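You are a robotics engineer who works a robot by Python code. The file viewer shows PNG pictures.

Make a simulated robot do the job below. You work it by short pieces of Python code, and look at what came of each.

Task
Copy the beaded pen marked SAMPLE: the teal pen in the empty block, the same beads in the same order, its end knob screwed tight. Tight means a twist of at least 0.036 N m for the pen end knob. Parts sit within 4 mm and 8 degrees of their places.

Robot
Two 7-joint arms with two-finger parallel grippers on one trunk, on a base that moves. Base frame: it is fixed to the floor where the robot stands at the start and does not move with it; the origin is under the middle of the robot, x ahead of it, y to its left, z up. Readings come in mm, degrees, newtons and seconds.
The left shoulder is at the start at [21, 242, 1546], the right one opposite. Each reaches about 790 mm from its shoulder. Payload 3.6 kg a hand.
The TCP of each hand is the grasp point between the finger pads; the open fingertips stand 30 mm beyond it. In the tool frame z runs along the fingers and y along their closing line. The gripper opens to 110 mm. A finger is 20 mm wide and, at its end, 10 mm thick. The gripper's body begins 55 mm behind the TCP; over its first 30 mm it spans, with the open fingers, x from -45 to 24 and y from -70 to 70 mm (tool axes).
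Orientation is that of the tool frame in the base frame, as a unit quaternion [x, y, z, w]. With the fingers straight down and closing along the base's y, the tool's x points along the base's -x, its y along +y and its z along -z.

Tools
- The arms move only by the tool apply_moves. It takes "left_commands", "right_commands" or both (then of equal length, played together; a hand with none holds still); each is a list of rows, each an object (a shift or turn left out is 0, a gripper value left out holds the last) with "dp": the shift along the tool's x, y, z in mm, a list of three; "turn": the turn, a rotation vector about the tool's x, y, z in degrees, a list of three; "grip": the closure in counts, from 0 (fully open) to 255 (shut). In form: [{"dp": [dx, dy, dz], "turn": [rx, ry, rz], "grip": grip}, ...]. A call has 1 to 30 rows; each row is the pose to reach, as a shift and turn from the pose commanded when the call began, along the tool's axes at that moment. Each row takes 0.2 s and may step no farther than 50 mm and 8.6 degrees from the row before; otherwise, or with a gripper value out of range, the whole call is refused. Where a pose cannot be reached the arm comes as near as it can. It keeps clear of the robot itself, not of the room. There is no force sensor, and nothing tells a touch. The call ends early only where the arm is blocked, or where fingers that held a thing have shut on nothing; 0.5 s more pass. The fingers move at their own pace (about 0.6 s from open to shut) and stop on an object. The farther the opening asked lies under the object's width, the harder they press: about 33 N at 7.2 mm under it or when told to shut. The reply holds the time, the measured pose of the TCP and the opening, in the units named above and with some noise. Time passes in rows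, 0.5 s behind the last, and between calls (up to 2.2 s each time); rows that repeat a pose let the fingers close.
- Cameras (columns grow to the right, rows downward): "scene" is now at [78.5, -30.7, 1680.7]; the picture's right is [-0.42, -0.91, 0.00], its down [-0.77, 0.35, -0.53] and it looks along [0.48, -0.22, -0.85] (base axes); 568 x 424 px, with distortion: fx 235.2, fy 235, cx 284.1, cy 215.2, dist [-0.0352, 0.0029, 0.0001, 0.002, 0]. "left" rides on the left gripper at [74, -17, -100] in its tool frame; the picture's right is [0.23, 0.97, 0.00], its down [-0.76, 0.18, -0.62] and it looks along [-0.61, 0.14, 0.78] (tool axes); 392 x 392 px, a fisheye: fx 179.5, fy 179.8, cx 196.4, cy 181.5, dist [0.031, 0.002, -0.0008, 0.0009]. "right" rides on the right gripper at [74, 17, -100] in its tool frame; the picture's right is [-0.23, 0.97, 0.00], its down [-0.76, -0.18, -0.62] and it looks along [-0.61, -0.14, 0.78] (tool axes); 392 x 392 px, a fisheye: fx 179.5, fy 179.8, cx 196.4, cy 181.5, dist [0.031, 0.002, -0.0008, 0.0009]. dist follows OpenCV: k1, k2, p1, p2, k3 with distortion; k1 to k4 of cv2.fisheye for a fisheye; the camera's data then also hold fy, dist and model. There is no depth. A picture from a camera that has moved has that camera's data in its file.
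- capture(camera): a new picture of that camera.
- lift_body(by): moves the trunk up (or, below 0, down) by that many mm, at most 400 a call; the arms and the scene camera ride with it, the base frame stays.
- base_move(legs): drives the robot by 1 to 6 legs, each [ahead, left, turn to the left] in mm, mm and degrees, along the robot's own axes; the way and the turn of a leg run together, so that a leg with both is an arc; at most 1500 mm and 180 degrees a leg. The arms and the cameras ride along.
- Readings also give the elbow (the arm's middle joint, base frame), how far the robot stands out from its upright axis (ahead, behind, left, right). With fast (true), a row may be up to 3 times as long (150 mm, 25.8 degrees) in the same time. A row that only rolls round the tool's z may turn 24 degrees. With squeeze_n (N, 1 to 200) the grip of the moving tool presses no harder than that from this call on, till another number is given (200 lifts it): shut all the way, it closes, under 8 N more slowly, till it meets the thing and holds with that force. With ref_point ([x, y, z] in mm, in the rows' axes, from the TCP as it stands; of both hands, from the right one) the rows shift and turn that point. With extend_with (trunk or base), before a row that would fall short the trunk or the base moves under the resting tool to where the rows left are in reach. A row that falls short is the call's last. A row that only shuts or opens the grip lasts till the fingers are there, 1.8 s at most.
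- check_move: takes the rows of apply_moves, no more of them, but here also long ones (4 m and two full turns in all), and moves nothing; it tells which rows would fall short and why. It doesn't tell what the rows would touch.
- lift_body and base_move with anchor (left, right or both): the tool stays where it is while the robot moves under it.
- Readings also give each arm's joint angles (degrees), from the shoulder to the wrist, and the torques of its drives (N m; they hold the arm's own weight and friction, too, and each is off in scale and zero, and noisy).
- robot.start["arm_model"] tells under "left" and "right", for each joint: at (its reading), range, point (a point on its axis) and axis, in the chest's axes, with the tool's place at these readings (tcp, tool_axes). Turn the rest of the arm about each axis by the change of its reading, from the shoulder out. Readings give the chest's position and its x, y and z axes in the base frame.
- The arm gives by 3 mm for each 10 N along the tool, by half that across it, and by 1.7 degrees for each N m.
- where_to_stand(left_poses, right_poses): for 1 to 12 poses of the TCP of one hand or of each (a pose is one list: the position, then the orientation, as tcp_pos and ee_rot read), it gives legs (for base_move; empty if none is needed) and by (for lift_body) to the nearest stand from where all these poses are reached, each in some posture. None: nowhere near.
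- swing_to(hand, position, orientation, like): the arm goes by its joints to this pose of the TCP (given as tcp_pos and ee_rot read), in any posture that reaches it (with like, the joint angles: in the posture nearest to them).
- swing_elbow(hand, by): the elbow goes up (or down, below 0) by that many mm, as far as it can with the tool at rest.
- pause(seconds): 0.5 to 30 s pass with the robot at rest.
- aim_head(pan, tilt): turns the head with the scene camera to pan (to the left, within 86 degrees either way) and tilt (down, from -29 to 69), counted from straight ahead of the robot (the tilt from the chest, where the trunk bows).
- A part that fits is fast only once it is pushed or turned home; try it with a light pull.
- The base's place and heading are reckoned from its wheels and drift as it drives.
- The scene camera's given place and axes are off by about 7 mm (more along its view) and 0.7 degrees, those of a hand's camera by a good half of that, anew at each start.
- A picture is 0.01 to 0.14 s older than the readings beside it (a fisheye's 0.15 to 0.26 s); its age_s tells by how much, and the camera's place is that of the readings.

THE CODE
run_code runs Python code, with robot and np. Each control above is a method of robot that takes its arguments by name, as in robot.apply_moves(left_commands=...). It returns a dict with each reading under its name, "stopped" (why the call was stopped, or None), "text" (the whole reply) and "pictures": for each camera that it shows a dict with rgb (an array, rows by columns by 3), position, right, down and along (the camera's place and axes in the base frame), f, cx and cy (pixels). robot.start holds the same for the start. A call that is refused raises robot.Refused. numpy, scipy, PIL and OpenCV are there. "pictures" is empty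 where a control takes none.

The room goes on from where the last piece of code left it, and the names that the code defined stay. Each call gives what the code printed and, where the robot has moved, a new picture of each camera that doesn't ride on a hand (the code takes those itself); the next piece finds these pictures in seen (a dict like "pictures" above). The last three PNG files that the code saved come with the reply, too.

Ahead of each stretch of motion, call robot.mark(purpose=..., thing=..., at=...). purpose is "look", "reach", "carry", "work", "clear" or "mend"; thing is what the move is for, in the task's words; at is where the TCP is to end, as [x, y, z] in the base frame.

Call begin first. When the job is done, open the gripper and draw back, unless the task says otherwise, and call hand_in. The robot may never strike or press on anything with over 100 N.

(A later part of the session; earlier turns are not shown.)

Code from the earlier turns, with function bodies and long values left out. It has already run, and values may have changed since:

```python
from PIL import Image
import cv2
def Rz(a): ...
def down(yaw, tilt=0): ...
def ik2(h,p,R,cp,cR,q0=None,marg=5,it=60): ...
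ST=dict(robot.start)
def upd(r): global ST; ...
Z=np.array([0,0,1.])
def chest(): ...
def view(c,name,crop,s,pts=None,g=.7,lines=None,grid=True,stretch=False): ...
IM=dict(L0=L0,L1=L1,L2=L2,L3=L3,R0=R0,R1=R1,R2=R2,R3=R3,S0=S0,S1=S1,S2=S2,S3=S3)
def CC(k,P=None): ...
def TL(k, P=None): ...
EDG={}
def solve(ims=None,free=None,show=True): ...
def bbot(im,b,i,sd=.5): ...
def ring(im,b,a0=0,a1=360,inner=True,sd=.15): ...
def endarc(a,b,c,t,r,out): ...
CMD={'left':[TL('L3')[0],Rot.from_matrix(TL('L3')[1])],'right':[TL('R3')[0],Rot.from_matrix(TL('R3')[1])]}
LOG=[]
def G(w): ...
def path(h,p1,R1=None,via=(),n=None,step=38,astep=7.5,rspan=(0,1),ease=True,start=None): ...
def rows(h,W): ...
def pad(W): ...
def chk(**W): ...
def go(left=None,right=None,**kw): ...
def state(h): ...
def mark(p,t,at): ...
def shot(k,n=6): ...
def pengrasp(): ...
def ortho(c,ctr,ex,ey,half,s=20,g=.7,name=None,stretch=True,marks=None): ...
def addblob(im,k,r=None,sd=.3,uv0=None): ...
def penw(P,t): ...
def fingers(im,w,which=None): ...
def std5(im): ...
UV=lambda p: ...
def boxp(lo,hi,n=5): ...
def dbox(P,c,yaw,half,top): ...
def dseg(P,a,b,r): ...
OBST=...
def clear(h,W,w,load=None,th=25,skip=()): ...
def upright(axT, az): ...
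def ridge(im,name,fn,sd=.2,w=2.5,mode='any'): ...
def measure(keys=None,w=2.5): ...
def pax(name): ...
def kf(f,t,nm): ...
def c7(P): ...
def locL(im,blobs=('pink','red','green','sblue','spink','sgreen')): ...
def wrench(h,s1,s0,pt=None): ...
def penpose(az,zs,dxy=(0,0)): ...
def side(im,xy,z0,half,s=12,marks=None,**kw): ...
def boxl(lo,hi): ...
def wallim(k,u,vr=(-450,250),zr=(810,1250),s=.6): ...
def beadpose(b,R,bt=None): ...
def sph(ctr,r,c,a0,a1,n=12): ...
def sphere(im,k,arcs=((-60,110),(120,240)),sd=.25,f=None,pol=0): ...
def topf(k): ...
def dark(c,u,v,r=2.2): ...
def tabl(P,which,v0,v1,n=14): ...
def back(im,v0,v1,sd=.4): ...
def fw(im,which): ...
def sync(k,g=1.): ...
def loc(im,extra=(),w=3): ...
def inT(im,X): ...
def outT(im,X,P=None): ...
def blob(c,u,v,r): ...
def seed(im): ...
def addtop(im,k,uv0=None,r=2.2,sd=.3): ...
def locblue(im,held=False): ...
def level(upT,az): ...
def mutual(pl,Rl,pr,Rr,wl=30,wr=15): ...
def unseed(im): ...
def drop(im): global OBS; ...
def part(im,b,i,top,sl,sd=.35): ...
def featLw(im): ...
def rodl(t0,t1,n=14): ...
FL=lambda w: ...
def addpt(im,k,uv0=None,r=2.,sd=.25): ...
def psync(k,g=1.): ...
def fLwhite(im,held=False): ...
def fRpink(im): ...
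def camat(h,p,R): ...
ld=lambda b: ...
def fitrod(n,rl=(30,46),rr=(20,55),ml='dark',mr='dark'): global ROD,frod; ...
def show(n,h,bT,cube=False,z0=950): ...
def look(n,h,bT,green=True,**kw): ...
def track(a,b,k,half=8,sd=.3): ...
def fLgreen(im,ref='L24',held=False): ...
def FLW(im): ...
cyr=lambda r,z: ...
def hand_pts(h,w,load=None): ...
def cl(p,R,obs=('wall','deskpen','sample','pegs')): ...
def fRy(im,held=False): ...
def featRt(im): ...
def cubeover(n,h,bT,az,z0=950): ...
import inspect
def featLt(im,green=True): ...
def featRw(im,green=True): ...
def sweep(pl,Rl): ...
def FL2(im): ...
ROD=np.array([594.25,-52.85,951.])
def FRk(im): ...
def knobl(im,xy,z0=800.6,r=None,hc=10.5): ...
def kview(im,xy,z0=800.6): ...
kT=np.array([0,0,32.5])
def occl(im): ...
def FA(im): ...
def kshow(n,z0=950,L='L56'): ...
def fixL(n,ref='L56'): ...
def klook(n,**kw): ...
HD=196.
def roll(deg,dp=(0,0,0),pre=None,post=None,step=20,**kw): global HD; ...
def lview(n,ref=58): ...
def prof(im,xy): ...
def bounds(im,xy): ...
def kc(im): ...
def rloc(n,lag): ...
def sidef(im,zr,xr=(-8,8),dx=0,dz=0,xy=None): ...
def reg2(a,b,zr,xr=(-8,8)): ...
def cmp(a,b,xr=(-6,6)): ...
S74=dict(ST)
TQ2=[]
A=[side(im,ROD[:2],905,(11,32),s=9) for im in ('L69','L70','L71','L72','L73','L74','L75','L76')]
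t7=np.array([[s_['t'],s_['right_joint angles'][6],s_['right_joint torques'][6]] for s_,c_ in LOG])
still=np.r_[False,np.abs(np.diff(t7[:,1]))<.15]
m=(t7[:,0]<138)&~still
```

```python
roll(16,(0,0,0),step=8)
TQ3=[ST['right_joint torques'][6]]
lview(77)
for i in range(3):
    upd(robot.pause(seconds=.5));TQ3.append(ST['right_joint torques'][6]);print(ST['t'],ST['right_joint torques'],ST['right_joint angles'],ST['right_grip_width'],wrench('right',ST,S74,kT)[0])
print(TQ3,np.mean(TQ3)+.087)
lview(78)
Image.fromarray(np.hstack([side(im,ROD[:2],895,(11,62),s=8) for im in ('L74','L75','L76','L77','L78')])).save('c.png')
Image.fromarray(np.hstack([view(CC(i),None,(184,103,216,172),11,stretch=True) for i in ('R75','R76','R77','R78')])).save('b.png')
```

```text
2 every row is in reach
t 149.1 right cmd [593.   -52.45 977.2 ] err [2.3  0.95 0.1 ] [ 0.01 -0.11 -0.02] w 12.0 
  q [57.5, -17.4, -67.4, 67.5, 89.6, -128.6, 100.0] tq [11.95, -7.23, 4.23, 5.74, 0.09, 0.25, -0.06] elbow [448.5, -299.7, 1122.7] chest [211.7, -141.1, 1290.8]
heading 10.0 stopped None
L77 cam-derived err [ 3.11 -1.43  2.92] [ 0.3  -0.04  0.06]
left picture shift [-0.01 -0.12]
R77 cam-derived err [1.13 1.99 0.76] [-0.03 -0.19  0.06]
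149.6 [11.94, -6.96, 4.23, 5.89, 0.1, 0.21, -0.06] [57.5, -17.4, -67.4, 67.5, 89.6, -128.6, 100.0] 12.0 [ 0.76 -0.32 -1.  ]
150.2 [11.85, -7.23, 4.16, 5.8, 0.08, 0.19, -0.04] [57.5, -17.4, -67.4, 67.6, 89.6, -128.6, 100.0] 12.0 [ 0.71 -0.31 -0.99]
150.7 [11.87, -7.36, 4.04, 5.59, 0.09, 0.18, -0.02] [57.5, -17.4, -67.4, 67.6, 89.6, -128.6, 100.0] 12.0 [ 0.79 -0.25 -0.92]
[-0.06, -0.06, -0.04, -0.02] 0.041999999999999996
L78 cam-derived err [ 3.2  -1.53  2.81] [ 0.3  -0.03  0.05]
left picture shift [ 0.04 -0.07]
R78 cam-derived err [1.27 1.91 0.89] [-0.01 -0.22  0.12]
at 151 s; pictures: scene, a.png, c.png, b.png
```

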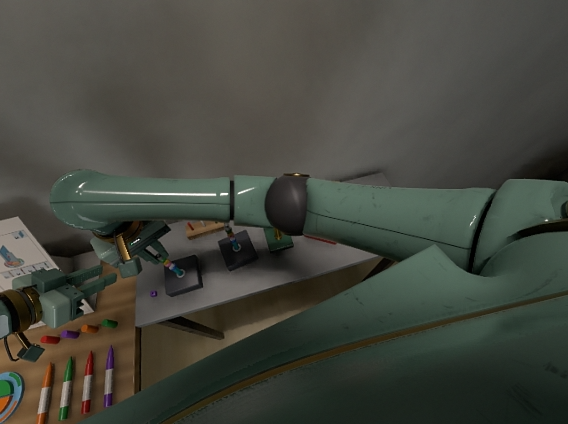

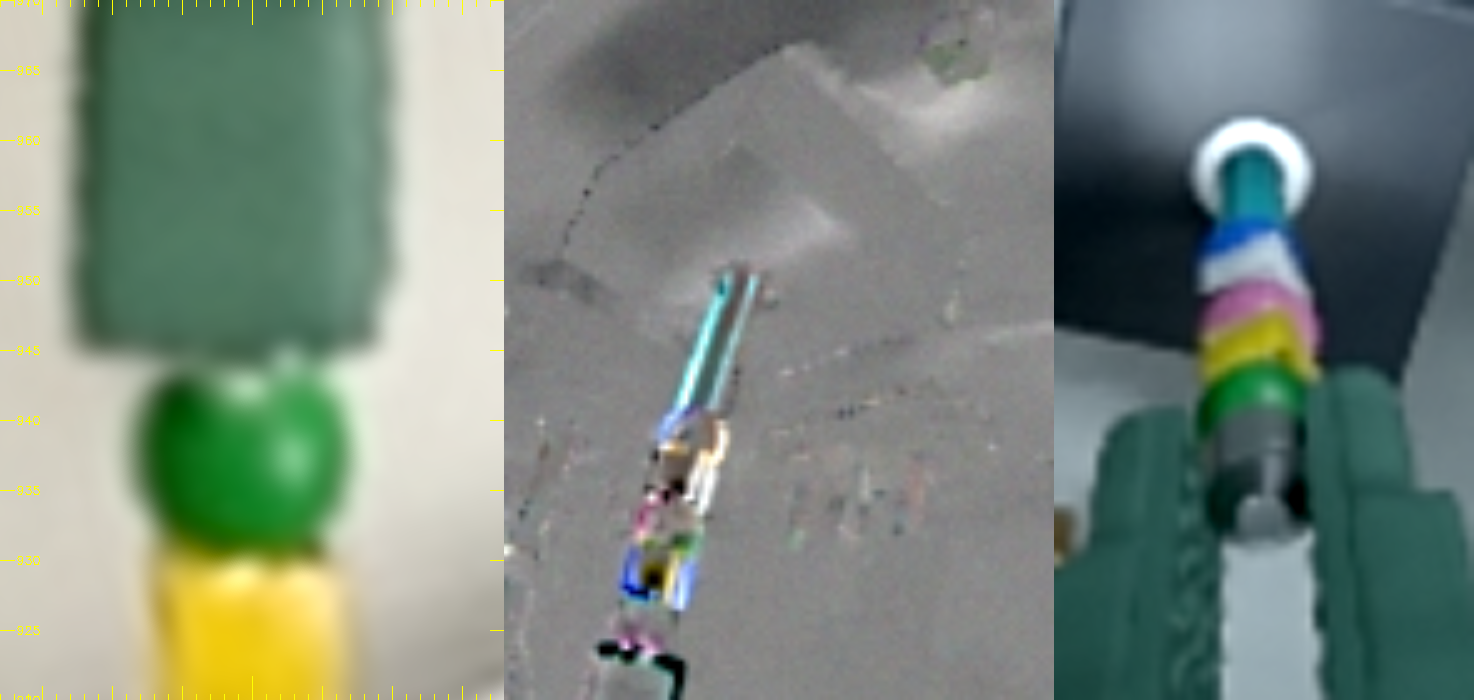

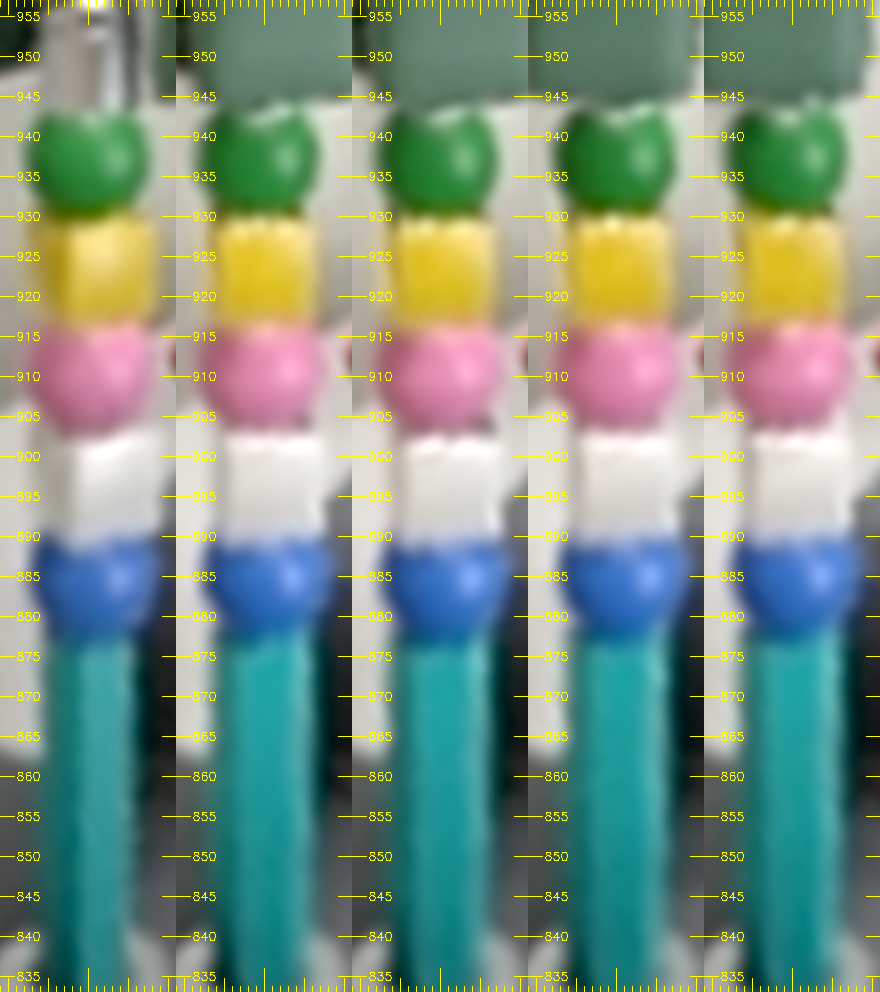

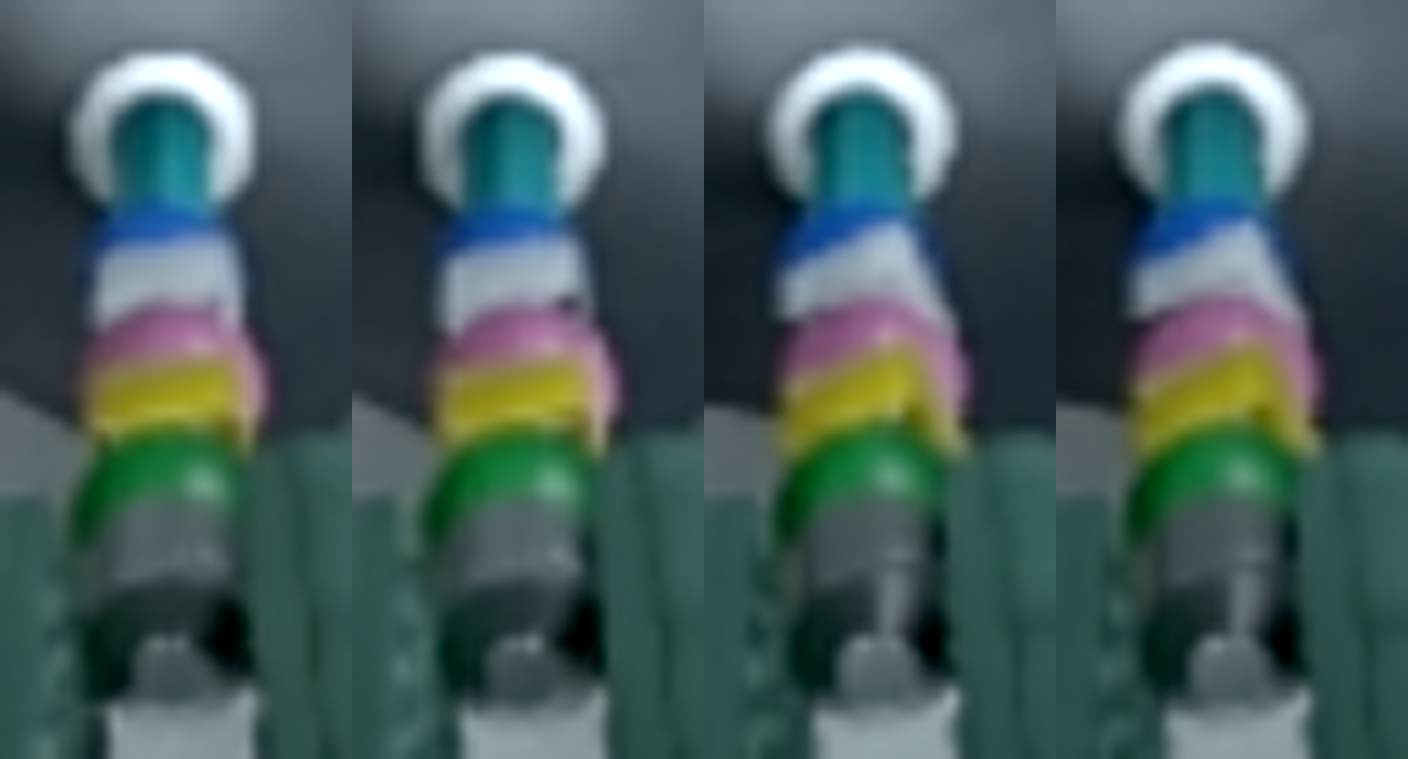

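```python
roll(60,(0,0,-.5),step=12)
TQ4=[ST['right_joint torques'][6]]
lview(79)
for i in range(3):
    upd(robot.pause(seconds=.5));TQ4.append(ST['right_joint torques'][6]);print(ST['t'],ST['right_joint torques'],ST['right_joint angles'],ST['right_grip_width'],wrench('right',ST,S74,kT)[0])
print(TQ4,np.mean(TQ4)+.087)
lview(80)
Image.fromarray(np.hstack([side(im,ROD[:2],898,(11,66),s=8) for im in ('L74','L73','L78','L79','L80')])).save('c.png')
Image.fromarray(np.hstack([view(CC(i),None,(184,103,216,172),11,stretch=True) for i in ('R68','R73','R79','R80')])).save('b.png')
cmp('L73','L80',(-3,6));cmp('L72','L79',(-3,6));cmp('L68','L72',(-3,6))
```

```text
5 every row is in reach
t 152.1 right cmd [593.   -52.45 976.7 ] err [ 1.6  -0.15  0.1 ] [-0.15 -0.31 -0.31] w 12.0 
  q [56.8, -17.6, -66.7, 67.6, 88.8, -129.3, 160.2] tq [11.08, -7.14, 3.47, 4.76, -0.09, 0.22, -0.09] elbow [448.0, -298.8, 1123.5] chest [211.4, -141.3, 1291.3]
heading -50.0 stopped None
L79 cam-derived err [ 3.   -1.64  2.92] [ 0.3  -0.04  0.05]
left picture shift [ 0.19 -0.04]
R79 cam-derived err [0.52 0.5  2.  ] [-0.06 -0.21 -0.15]
152.6 [11.13, -6.77, 3.66, 4.9, 0.0, 0.1, -0.12] [56.8, -17.6, -66.7, 67.6, 88.9, -129.3, 160.0] 11.9 [0.48 0.04 1.38]
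153.1 [11.21, -6.58, 3.6, 4.72, 0.08, 0.05, -0.06] [56.8, -17.6, -66.6, 67.6, 88.9, -129.3, 160.0] 11.9 [1.12 0.59 1.12]
153.6 [11.13, -6.52, 3.64, 5.14, -0.05, 0.13, -0.07] [56.8, -17.6, -66.6, 67.6, 88.9, -129.3, 160.0] 11.9 [ 0.09 -0.23  1.69]
[-0.09, -0.12, -0.06, -0.07] 0.001999999999999988
L80 cam-derived err [ 3.01 -1.43  2.93] [ 0.3  -0.05  0.06]
left picture shift [ 0.12 -0.12]
R80 cam-derived err [0.6  0.59 2.  ] [-0.07 -0.2   0.03]
L73 L80 knob top [-0.82  0.05  0.96] yellow/pink [-1.47  0.1   0.88] blue [-0.19 -0.54  0.95] green/yellow [-0.18 -0.61  0.88] knob/green [-0.44 -0.41  0.97]
L72 L79 knob top [-0.94 -0.06  0.99] yellow/pink [-1.54 -0.24  0.89] blue [-0.36 -0.56  0.95] green/yellow [-0.56 -0.63  0.89] knob/green [-0.75 -0.44  0.97]
L68 L72 knob top [-0.32 -1.18  0.97] yellow/pink [-0.41 -0.73  0.96] blue [-0.02 -0.86  0.98] green/yellow [-0.11 -0.93  0.94] knob/green [-0.19 -1.08  0.99]
at 154 s; pictures: scene, a.png, c.png, b.png
```

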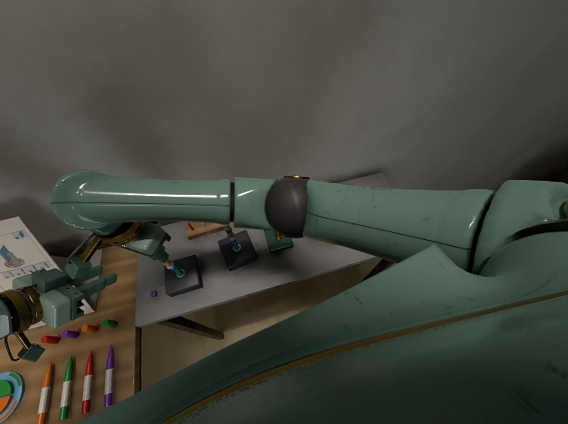

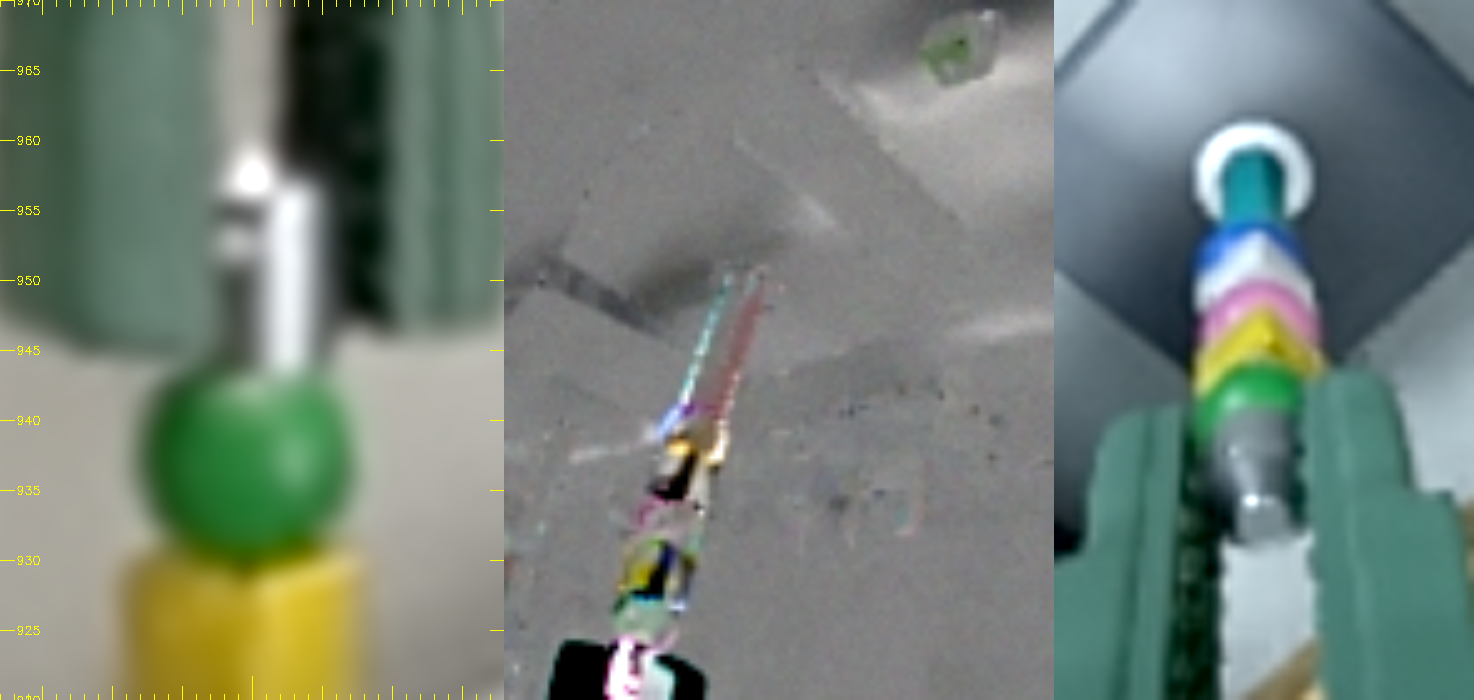

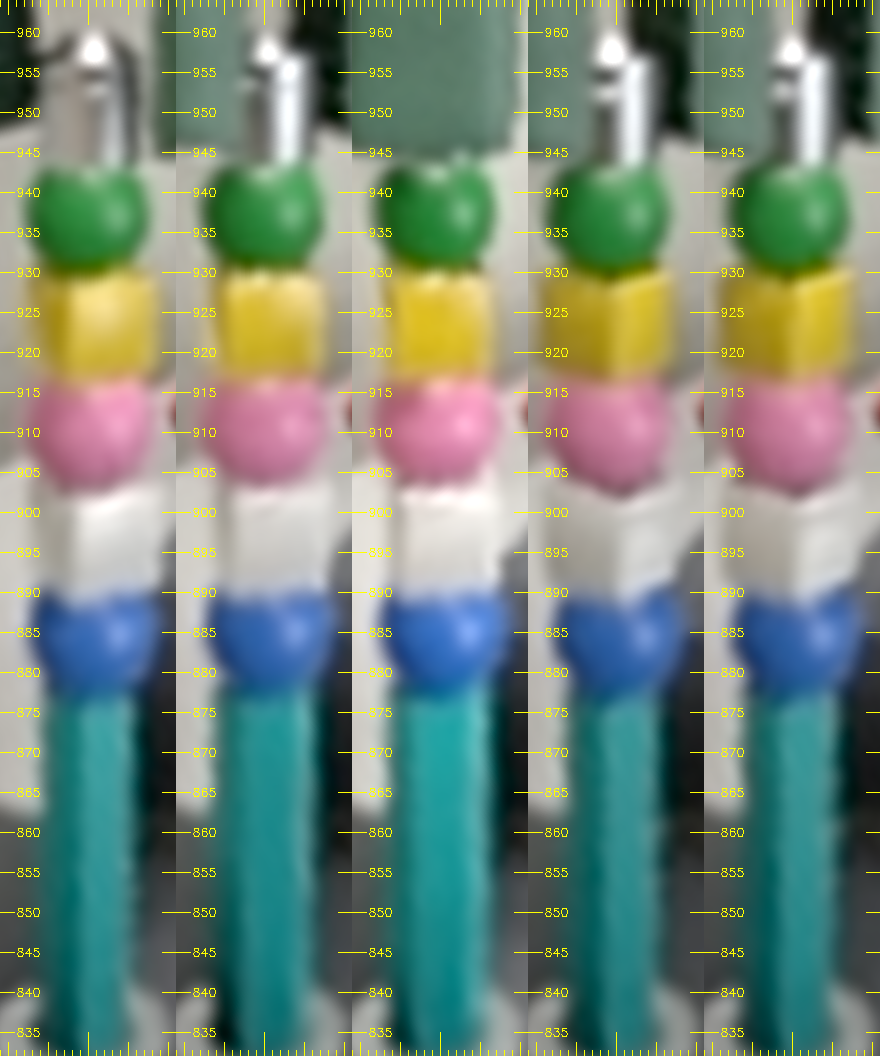

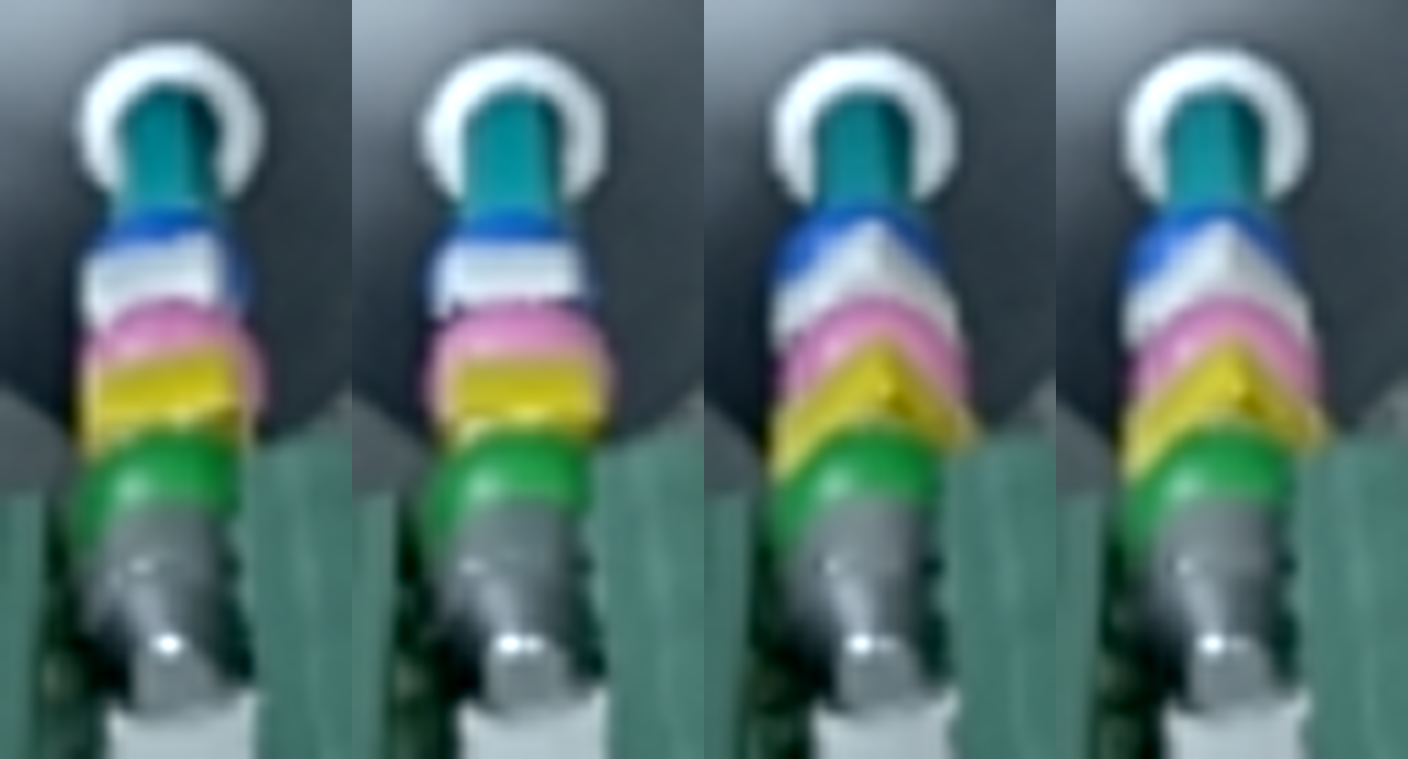

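```python
p14,R14=IM['L14']['cmd'];print(p14,R14.as_matrix(),IM['L14']['w'],inT('L14',np.r_[595,-52.7,856]),inT('L14',np.r_[595,-52.7,879]))
for s_,c_ in LOG:
    if 22<s_['t']<34:print(s_['t'],s_['left_joint angles'],c_['left'][0],s_['left_grip_width'],s_['left_elbow'])
zt=R14.apply([0,0,1]);print('heading',np.degrees(np.arctan2(zt[1],zt[0])),'tilt',np.degrees(np.arccos(-zt[2])),'y',R14.apply([0,1,0]))
q0=np.array(ST['left_joint angles']);STACK=961
HB=np.r_[594.85,-52.7,857.]
DL=hand_pts('left',10)
for hd_ in (-45,-55,-65,-105):
  for tl_ in (48,55,62,70):
    Rl=down(hd_,tl_);pl=HB-Rl.apply([0,0,20]);e,q=ik2('left',pl,Rl,*chest(),q0);m={}
    for k,P in DL.items():
        Q=pl+Rl.apply(P)
        for o,fn in OBST.items():
            d=fn(Q).min()
            if d<40:m[(k,o)]=round(float(d))
    print(hd_,tl_,pl.round(),round(e,1),q.round(),m,'sweep',round(sweep(pl,Rl)))
Image.fromarray(np.hstack([view(CC(im),None,(0,0,392,392),2) for im in ('L14','L80')])).save('a.png')
```

```text
[577.26 -35.02 876.98] [[-0.45  0.7   0.55]
 [ 0.45  0.71 -0.54]
 [-0.77  0.01 -0.64]] 11.3 [ 2.17  0.04 34.48] [-15.59   0.23  19.86]
22.3 [20.4, 58.2, -55.7, 119.5, 51.6, -32.8, 10.6] [583.15 -31.22 918.09] 11.3 [367.7, 332.8, 1114.9]
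23.5 [20.4, 57.0, -57.9, 115.6, 51.5, -28.0, 5.4] [583.27 -30.63 892.68] 11.3 [367.4, 331.5, 1110.2]
24.8 [1.8, 45.3, -40.4, 121.1, 26.4, -44.6, 32.4] [577.36 -35.12 892.68] 11.3 [306.7, 295.6, 1053.2]
25.8 [1.3, 44.4, -40.9, 118.6, 24.7, -41.9, 31.3] [577.26 -34.92 876.98] 11.3 [303.6, 297.9, 1052.8]
26.6 [0.8, 44.3, -40.6, 118.3, 23.7, -40.6, 31.0] [577.56 -34.72 871.18] 11.3 [298.9, 295.7, 1049.5]
28.2 [1.4, 44.5, -40.7, 119.0, 25.0, -42.4, 31.4] [577.16 -35.12 880.18] 11.3 [304.0, 297.0, 1051.4]
28.8 [1.5, 44.6, -40.7, 119.2, 25.3, -42.7, 31.5] [577.16 -35.12 881.88] 11.3 [306.2, 297.1, 1054.4]
29.3 [1.3, 44.4, -40.8, 118.6, 24.7, -41.8, 31.2] [577.26 -35.02 876.98] 11.3 [304.6, 295.5, 1049.6]
30.6 [1.0, 44.5, -40.6, 118.8, 24.6, -41.8, 31.2] [577.26 -35.02 877.98] 11.3 [304.6, 295.5, 1049.6]
31.2 [1.2, 44.5, -40.7, 118.7, 24.8, -41.9, 31.2] [577.26 -35.02 877.98] 30.6 [304.6, 295.5, 1049.6]
33.4 [-1.5, 65.1, -32.7, 129.5, 35.4, -37.2, 34.9] [583.62  39.33 950.  ] 30.6 [311.5, 366.7, 1142.5]
heading -44.29999999999999 tilt 50.38309628288685 y [0.7  0.71 0.01]
-45 48 [584. -42. 870.] 0.0 [  7.  44. -46. 116.  26. -44.  34.] {('fing', 'block'): 8, ('fing', 'mypen'): -3, ('body', 'mypen'): 20} sweep 4
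-45 55 [583. -41. 868.] 0.2 [  0.  43. -41. 114.  19. -32.  29.] {('fing', 'block'): 8, ('fing', 'mypen'): -3, ('body', 'mypen'): 29} sweep 13
-45 62 [582. -40. 866.] 0.0 [ -5.  40. -36. 111.  15. -20.  22.] {('fing', 'block'): 8, ('fing', 'mypen'): -3, ('body', 'mypen'): 39} sweep 24
-45 70 [582. -39. 864.] 0.0 [ -8.  37. -34. 106.  14.  -5.  12.] {('fing', 'block'): 9, ('fing', 'mypen'): -3, ('body', 'block'): 33, ('cam', 'table'): 30} sweep 36
-55 48 [586. -41. 870.] 0.1 [ 13.  49. -51. 113.  40. -37.  18.] {('fing', 'block'): 8, ('fing', 'mypen'): -3, ('body', 'mypen'): 20} sweep 4
-55 55 [585. -39. 868.] 0.3 [  9.  49. -49. 111.  37. -24.  12.] {('fing', 'block'): 8, ('fing', 'mypen'): -3, ('body', 'mypen'): 29} sweep 13
-55 62 [585. -38. 866.] 0.0 [  6.  48. -48. 107.  36. -12.   4.] {('fing', 'block'): 8, ('fing', 'mypen'): -3, ('body', 'mypen'): 39, ('cam', 'table'): 36} sweep 24
-55 70 [584. -37. 864.] 0.0 [  7.  49. -52. 102.  37.   5.  -6.] {('fing', 'block'): 9, ('fing', 'mypen'): -3, ('body', 'block'): 32, ('cam', 'table'): 19} sweep 36
-65 48 [589. -39. 870.] 0.0 [ 20.  52. -57. 110.  60. -32.  -4.] {('fing', 'block'): 8, ('fing', 'mypen'): -3, ('body', 'mypen'): 20} sweep 4
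-65 55 [588. -38. 868.] 0.2 [ 20.  53. -60. 107.  65. -19. -17.] {('fing', 'block'): 8, ('fing', 'mypen'): -3, ('body', 'mypen'): 29} sweep 13
-65 62 [587. -37. 866.] 0.2 [ 40.  57. -90. 103.  75.   8. -32.] {('fing', 'block'): 8, ('fing', 'mypen'): -3, ('body', 'mypen'): 39, ('cam', 'table'): 31} sweep 24
-65 70 [587. -36. 864.] 0.0 [ 44.  55. -99.  98.  54.  24. -18.] {('fing', 'block'): 9, ('fing', 'mypen'): -3, ('body', 'block'): 32, ('cam', 'table'): 11} sweep 36
-105 48 [599. -38. 870.] 0.0 [ 36.  45. -60.  88. 120. -66. -63.] {('fing', 'block'): 8, ('fing', 'mypen'): -3, ('body', 'mypen'): 20} sweep 4
-105 55 [599. -37. 868.] 0.0 [ 33.  44. -57.  83. 129. -69. -72.] {('fing', 'block'): 8, ('fing', 'mypen'): -3, ('body', 'mypen'): 30, ('wrist', 'sign'): 27} sweep 14
-105 62 [599. -36. 866.] 0.2 [ 31.  41. -54.  77. 138. -73. -80.] {('fing', 'block'): 8, ('fing', 'mypen'): -3, ('body', 'mypen'): 39, ('wrist', 'sign'): 15, ('cam', 'table'): 34} sweep 24
-105 70 [600. -35. 864.] 0.1 [ 29.  38. -51.  69. 148. -81. -85.] {('fing', 'block'): 9, ('fing', 'mypen'): -3, ('wrist', 'sign'): 5, ('cam', 'table'): 15} sweep 37
at 154 s; pictures: a.png
```

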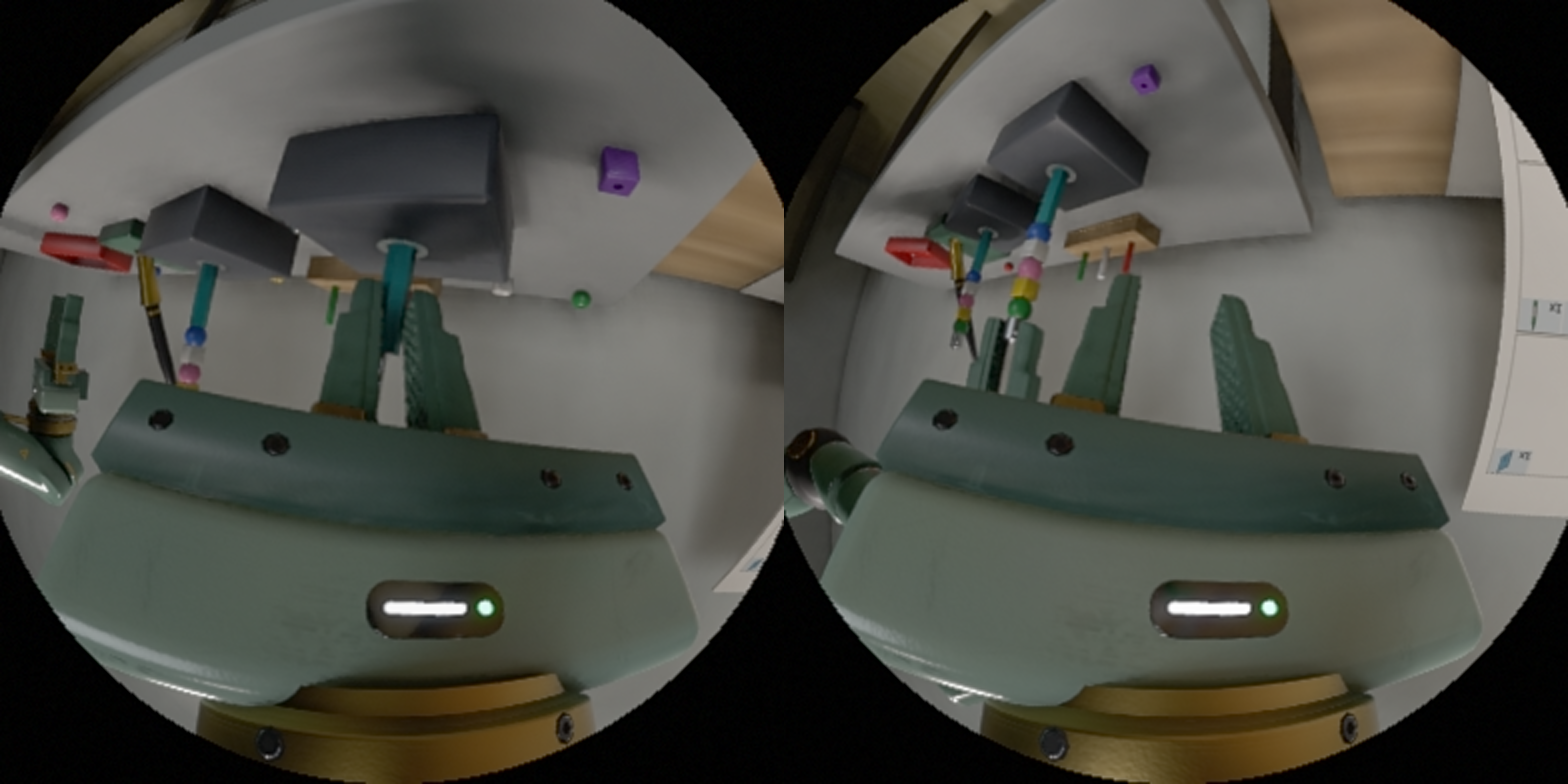

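```python
Rhl=down(-44.3,58);phl=HB-Rhl.apply([0,0,22])+[0,0,.5];hd=Rz(-44.3).apply([1,0,0])
WL=path('left',phl,Rhl,via=[phl-55*hd+[0,0,30],phl-30*hd+[0,0,8]],rspan=(0,.7),n=10)
pr=CMD['right'][0].copy()
WR=[[pr,CMD['right'][1],G(24)]]+[[pr,down(HD+20*i),None] for i in range(1,8)]
clear('left',WL,32,th=45);W=pad({'left':WL,'right':WR})
print([round(mutual(a[0],a[1],b[0],b[1],32,24)) for a,b in zip(W['left'],W['right'])])
print([(a,round(mutual(phl,Rhl,pr,down(a),12,13))) for a in range(90,-51,-20)])
chk(left=WL,right=WR);print(phl)
# finger clearance to the blue ball and white cube when shut
Q=phl+Rhl.apply(boxp([-11,5.6,-55],[11,6,30],40));print('to blue ball',np.linalg.norm(Q-np.r_[HB[:2],885.5],axis=1).min()-7.5)
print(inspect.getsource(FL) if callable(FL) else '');print([k for k in EDG if k[0]=='L14'])
```

```text
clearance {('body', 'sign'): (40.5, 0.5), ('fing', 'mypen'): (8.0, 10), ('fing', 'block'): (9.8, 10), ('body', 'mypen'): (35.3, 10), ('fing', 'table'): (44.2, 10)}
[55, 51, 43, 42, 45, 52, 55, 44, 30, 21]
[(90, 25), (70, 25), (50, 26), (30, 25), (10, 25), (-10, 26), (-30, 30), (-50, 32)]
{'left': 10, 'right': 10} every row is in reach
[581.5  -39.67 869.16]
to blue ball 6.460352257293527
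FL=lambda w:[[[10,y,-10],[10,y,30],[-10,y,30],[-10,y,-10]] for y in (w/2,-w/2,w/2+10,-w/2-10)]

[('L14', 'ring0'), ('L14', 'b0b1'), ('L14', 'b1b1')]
at 154 s; pictures: scene
```

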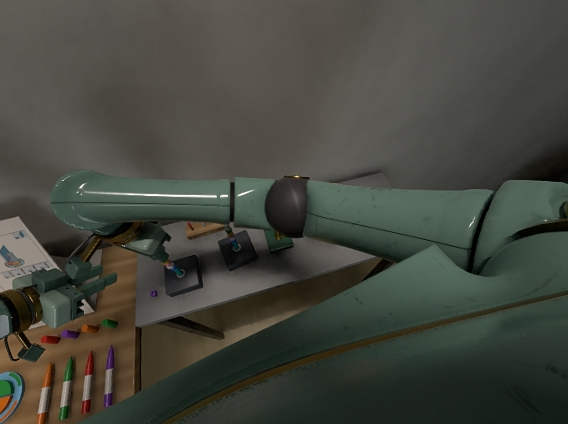

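```python
mark('reach','teal pen (to steady it while the knob is tightened)',phl)
go(left=WL,right=WR);HD=90.
S81=dict(ST)
shot('L81',8);shot('R81',8)
def FLb(im):
    addblob(im,'purple',sd=1.5);solve([im],['n'+im],show=False);ring(im,0,20,250,inner=False);bbot(im,0,1);bbot(im,1,1)
FLb('L81');loc('L81',w=3);print('barrel in tool',inT('L81',HB))
def bview(im):
    c=CC(im);w=IM[im]['w'];p,R=TL(im);d=HB-c['position'];d[2]=0;d/=np.linalg.norm(d);ex=np.cross(d,Z)
    def pl(X):
        v=X-c['position'];q=c['position']+v*((HB-c['position'])@d)/(v@d);return (q-HB)@ex,q[2]-858
    mk=[]
    for z in (840,850,860,870):
        t_=inT(im,np.r_[HB[:2],z]);t_[1]=0;mk.append(pl(outT(im,t_)))
    return side(im,HB[:2],858,(28,28),s=14,marks=mk)
Image.fromarray(np.hstack([view(CC('L81'),None,(0,0,392,392),2),bview('L81')])).save('a.png')
view(CC('R81'),'b.png',(130,60,270,200),6);
```

```text
{'left': 10, 'right': 10} every row is in reach
t 156.1 left cmd [581.5  -39.67 869.16] err [ 1.1  -0.53  0.54] [ 0.22 -0.15 -0.3 ] w 31.6 
  q [-2.8, 41.3, -38.0, 113.7, 17.0, -28.0, 26.4] tq [3.9, 5.02, 2.78, 7.39, 0.03, 0.72, -0.04] elbow [283.8, 286.4, 1041.9] chest [211.3, -141.1, 1291.3]
t 156.1 right cmd [593.   -52.45 976.7 ] err [ 0.3  -0.95  0.7 ] [-0.08 -0.08  0.  ] w 23.8 
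  q [57.6, -17.2, -67.8, 67.7, 89.9, -128.4, 20.2] tq [11.51, -6.81, 3.97, 5.17, -0.02, 0.06, -0.04] elbow [450.4, -300.4, 1124.8] chest [211.3, -141.1, 1291.3]
L81 cam-derived err [ 0.84 -1.16  1.28] [ 0.24 -0.2  -0.24]
R81 cam-derived err [-0.78  1.24  1.2 ] [-0.02 -0.08  0.07]
L81 purple blob off [1.2  0.12]
cost 4.8
nL81 [ 0.81  0.41 -1.6   0.01  0.05  0.01] +- [0.44 0.41 0.35 0.12 0.15 0.13]
('L81', 'purple') [-1.5   1.26]
L81 vis-cmd [ 1.68 -0.74 -0.42] [ 0.25 -0.16 -0.23]
barrel in tool [ 0.95 -0.64 20.59]
at 156 s; pictures: scene, a.png, b.png
```

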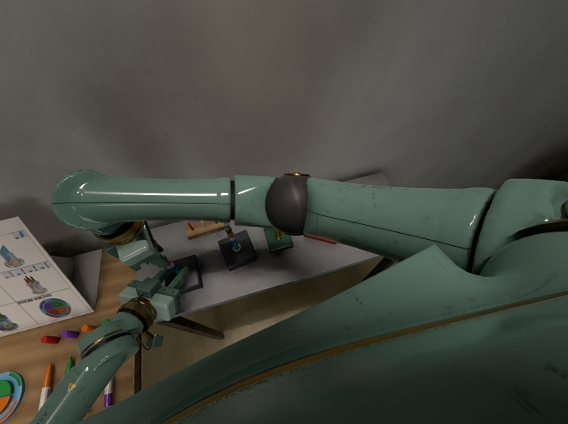

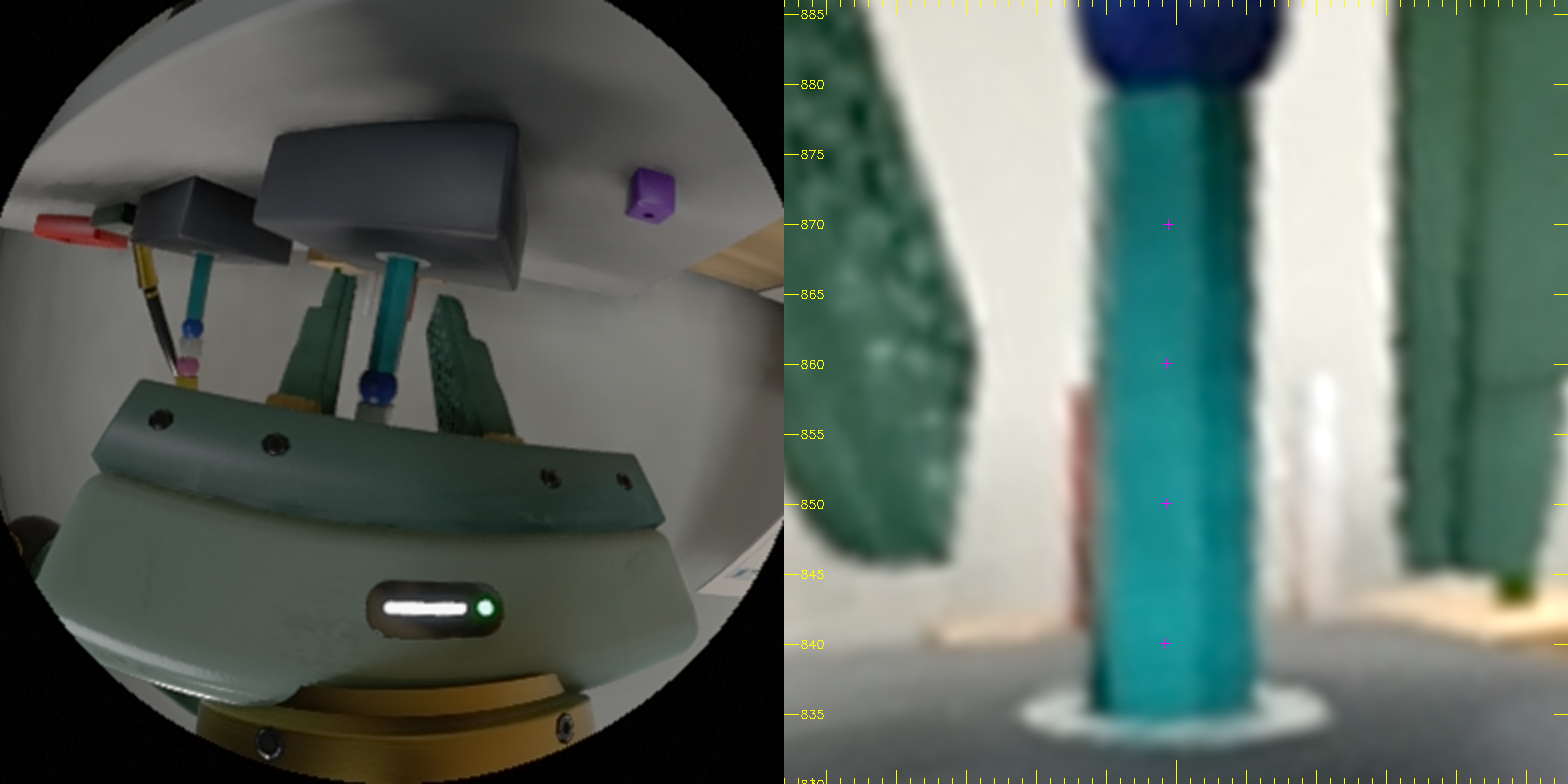

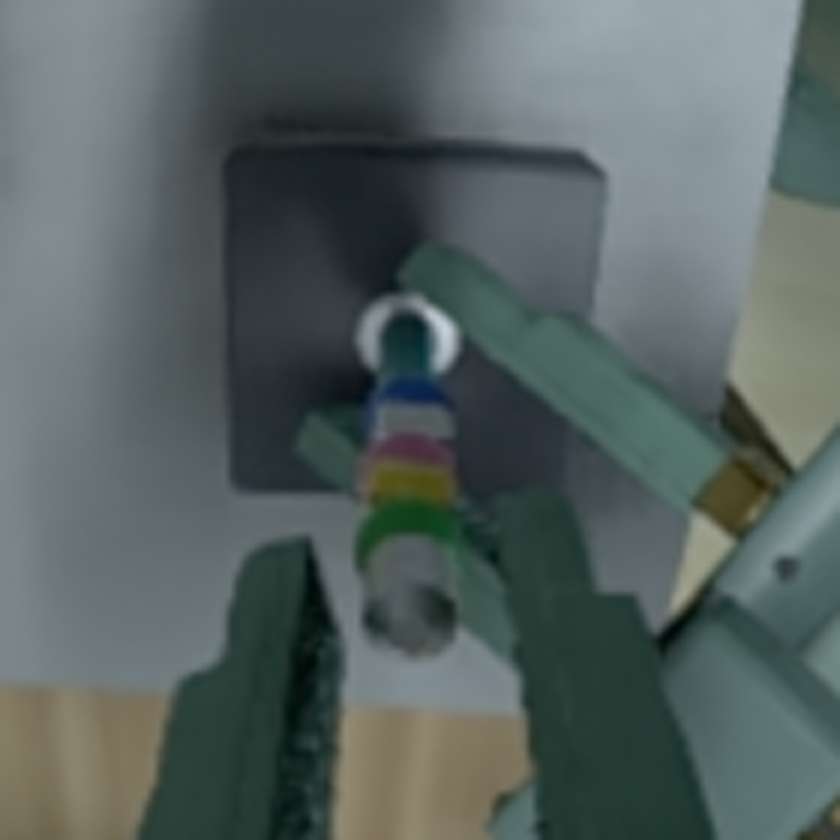

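```python
mark('work','pen end knob',CMD['right'][0])
go(left=[[CMD['left'][0],CMD['left'][1],255]],right=[[CMD['right'][0],CMD['right'][1],255]],squeeze_n=20)
S82=dict(ST);print(wrench('left',ST,S81,np.array([0,0,21.]))[0],wrench('right',ST,S81,kT)[0])
shot('R82',8);shot('L82',8)
roll(60,(0,0,-.2),step=12)
def tq(n=3):
    T=[ST['right_joint torques'][6]]
    for i in range(n):
        upd(robot.pause(seconds=.5));T.append(ST['right_joint torques'][6]);print(ST['t'],ST['right_joint torques'],ST['right_grip_width'],ST['left_joint torques'][4:],ST['left_grip_width'],wrench('right',ST,S81,kT)[0],wrench('left',ST,S81,np.array([0,0,21.]))[0])
    print(T,'twist',np.mean(T)+.087);return T
TQ5=tq()
shot('R83',8);shot('L83',8)
Image.fromarray(np.hstack([view(CC(i),None,(165,85,235,185),7,stretch=True) for i in ('R81','R82','R83')])).save('a.png')
Image.fromarray(np.hstack([view(CC(i),None,(160,115,230,215),7,stretch=True) for i in ('L81','L82','L83')])).save('b.png')
```

```text
{'left': 1, 'right': 1} every row is in reach
t 157.6 left cmd [581.5  -39.67 869.16] err [ 1.2  -0.83  0.64] [ 0.22 -0.15 -0.3 ] w 11.5 
  q [-2.8, 41.3, -38.0, 113.6, 17.0, -28.0, 26.3] tq [3.29, 5.13, 2.75, 6.01, 0.05, 0.35, -0.01] elbow [283.8, 286.4, 1041.9] chest [211.2, -141.2, 1291.3]
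t 157.6 right cmd [593.   -52.45 976.7 ] err [ 0.2  -0.95 -0.1 ] [0. 0. 0.] w 12.1 
  q [57.6, -17.1, -67.7, 67.7, 90.0, -128.5, 20.2] tq [11.23, -5.59, 3.68, 4.7, -0.13, -0.11, -0.08] elbow [448.9, -301.8, 1124.1] chest [211.2, -141.2, 1291.3]
[-1.48  0.54  3.26] [-0.14  0.98  1.53]
R82 cam-derived err [-0.53  0.87  1.79] [ 0.06 -0.05  0.07]
L82 cam-derived err [ 0.9  -1.42  1.27] [ 0.25 -0.21 -0.27]
5 every row is in reach
t 159.0 right cmd [593.   -52.45 976.5 ] err [ 0.4  -1.05 -0.2 ] [ 0.    0.   -0.09] w 12.0 
  q [57.4, -17.2, -67.2, 67.8, 89.9, -129.0, 80.3] tq [10.91, -5.25, 3.84, 5.02, -0.17, -0.06, -0.12] elbow [452.5, -299.5, 1125.3] chest [210.6, -140.7, 1289.3]
heading 30.0 stopped None
159.5 [11.18, -5.97, 3.73, 4.91, -0.14, -0.08, -0.11] 12.0 [-0.13, 0.48, -0.07] 11.4 [-0.27  0.7   1.26] [-0.77  0.01  2.08]
160.0 [11.26, -5.84, 3.66, 4.88, -0.15, -0.07, -0.1] 12.0 [-0.02, 0.52, -0.03] 11.4 [-0.37  0.64  1.41] [-0.61  0.81  2.29]
160.5 [11.31, -5.86, 3.67, 4.78, -0.13, -0.06, -0.09] 12.0 [-0.06, 0.49, -0.05] 11.4 [-0.3   0.62  1.39] [-1.35  0.65  2.66]
[-0.12, -0.11, -0.1, -0.09] twist -0.017999999999999988
R83 cam-derived err [0.69 1.88 1.43] [-0.01  0.13 -0.01]
L83 cam-derived err [ 1.01 -1.41  1.24] [ 0.26 -0.2  -0.26]
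at 160 s; pictures: scene, a.png, b.png
```

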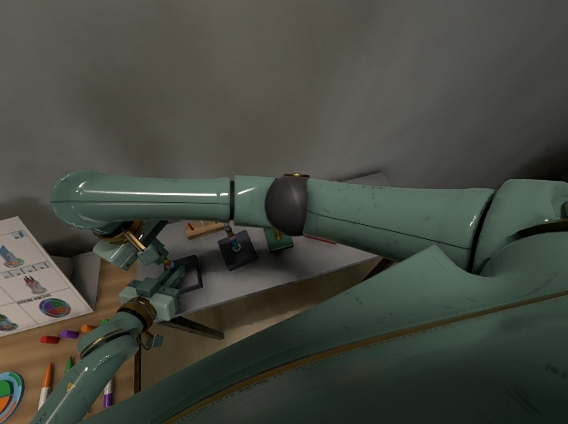

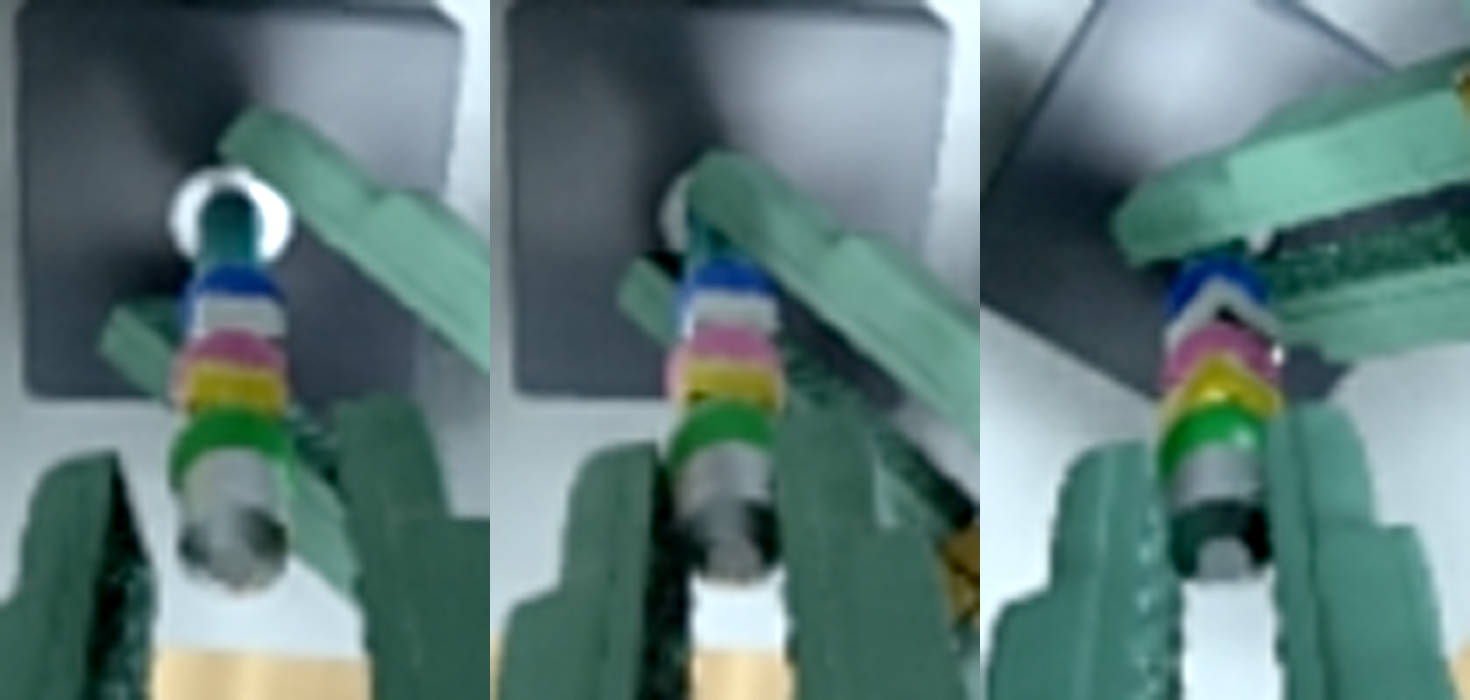

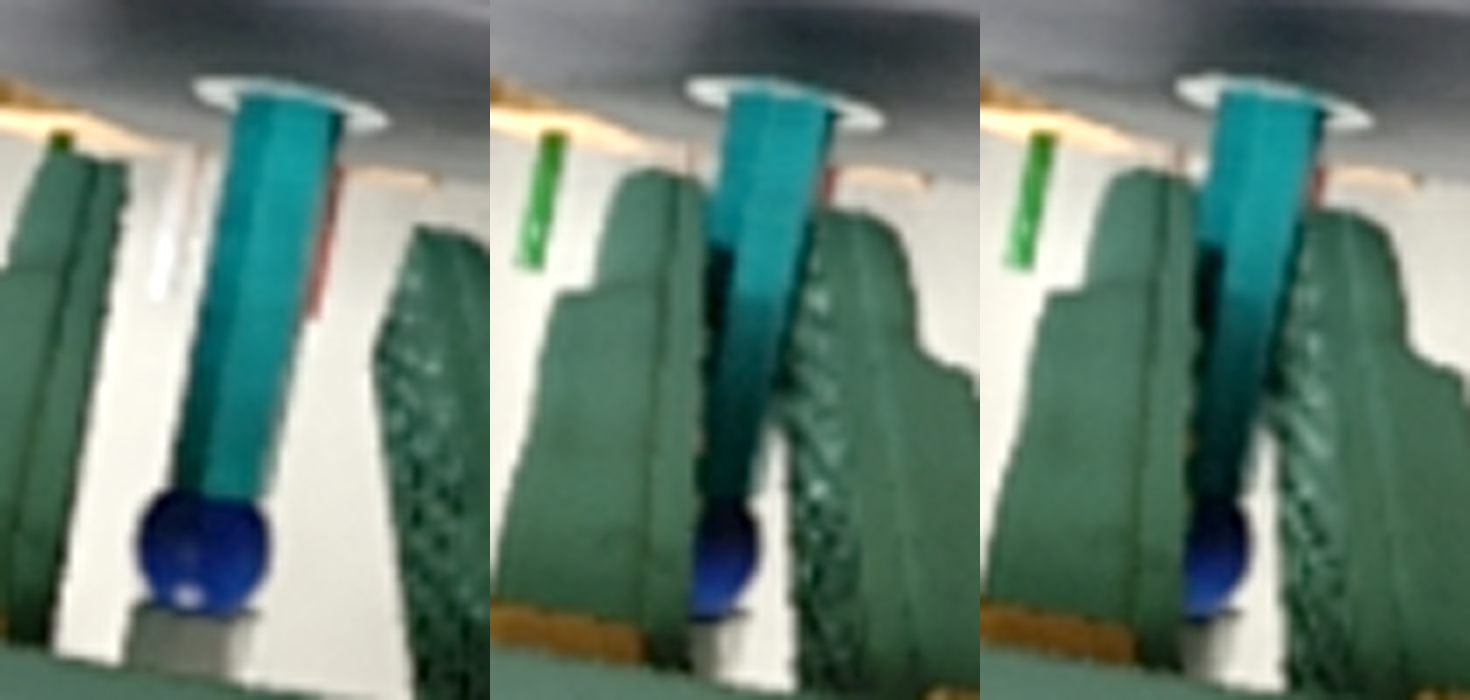

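```python
shot('R83',24)
ims=['R54','R55','R58','R60','R62','R64','R65','R67','R68','R70','R71','R72','R73','R75','R76','R78','R79','R80','R82','R83','R63','R66','R74','R81']
A=[]
for im in ims:
    p,R=TL(im);c=CC(im)
    a=ortho(c,outT(im,[0,0,32.5]),R[:,1],R[:,0],(9,9),s=14).copy();cv2.putText(a,f"{im} {IM[im]['w']}",(4,245),0,.55,(255,255,0),1);A.append(a)
Image.fromarray(np.vstack([np.hstack(A[i:i+6]) for i in range(0,24,6)])).save('a.png')
```

```text
R83 cam-derived err [0.69 1.88 1.43] [-0.01  0.13 -0.01]
at 160 s; pictures: a.png
```

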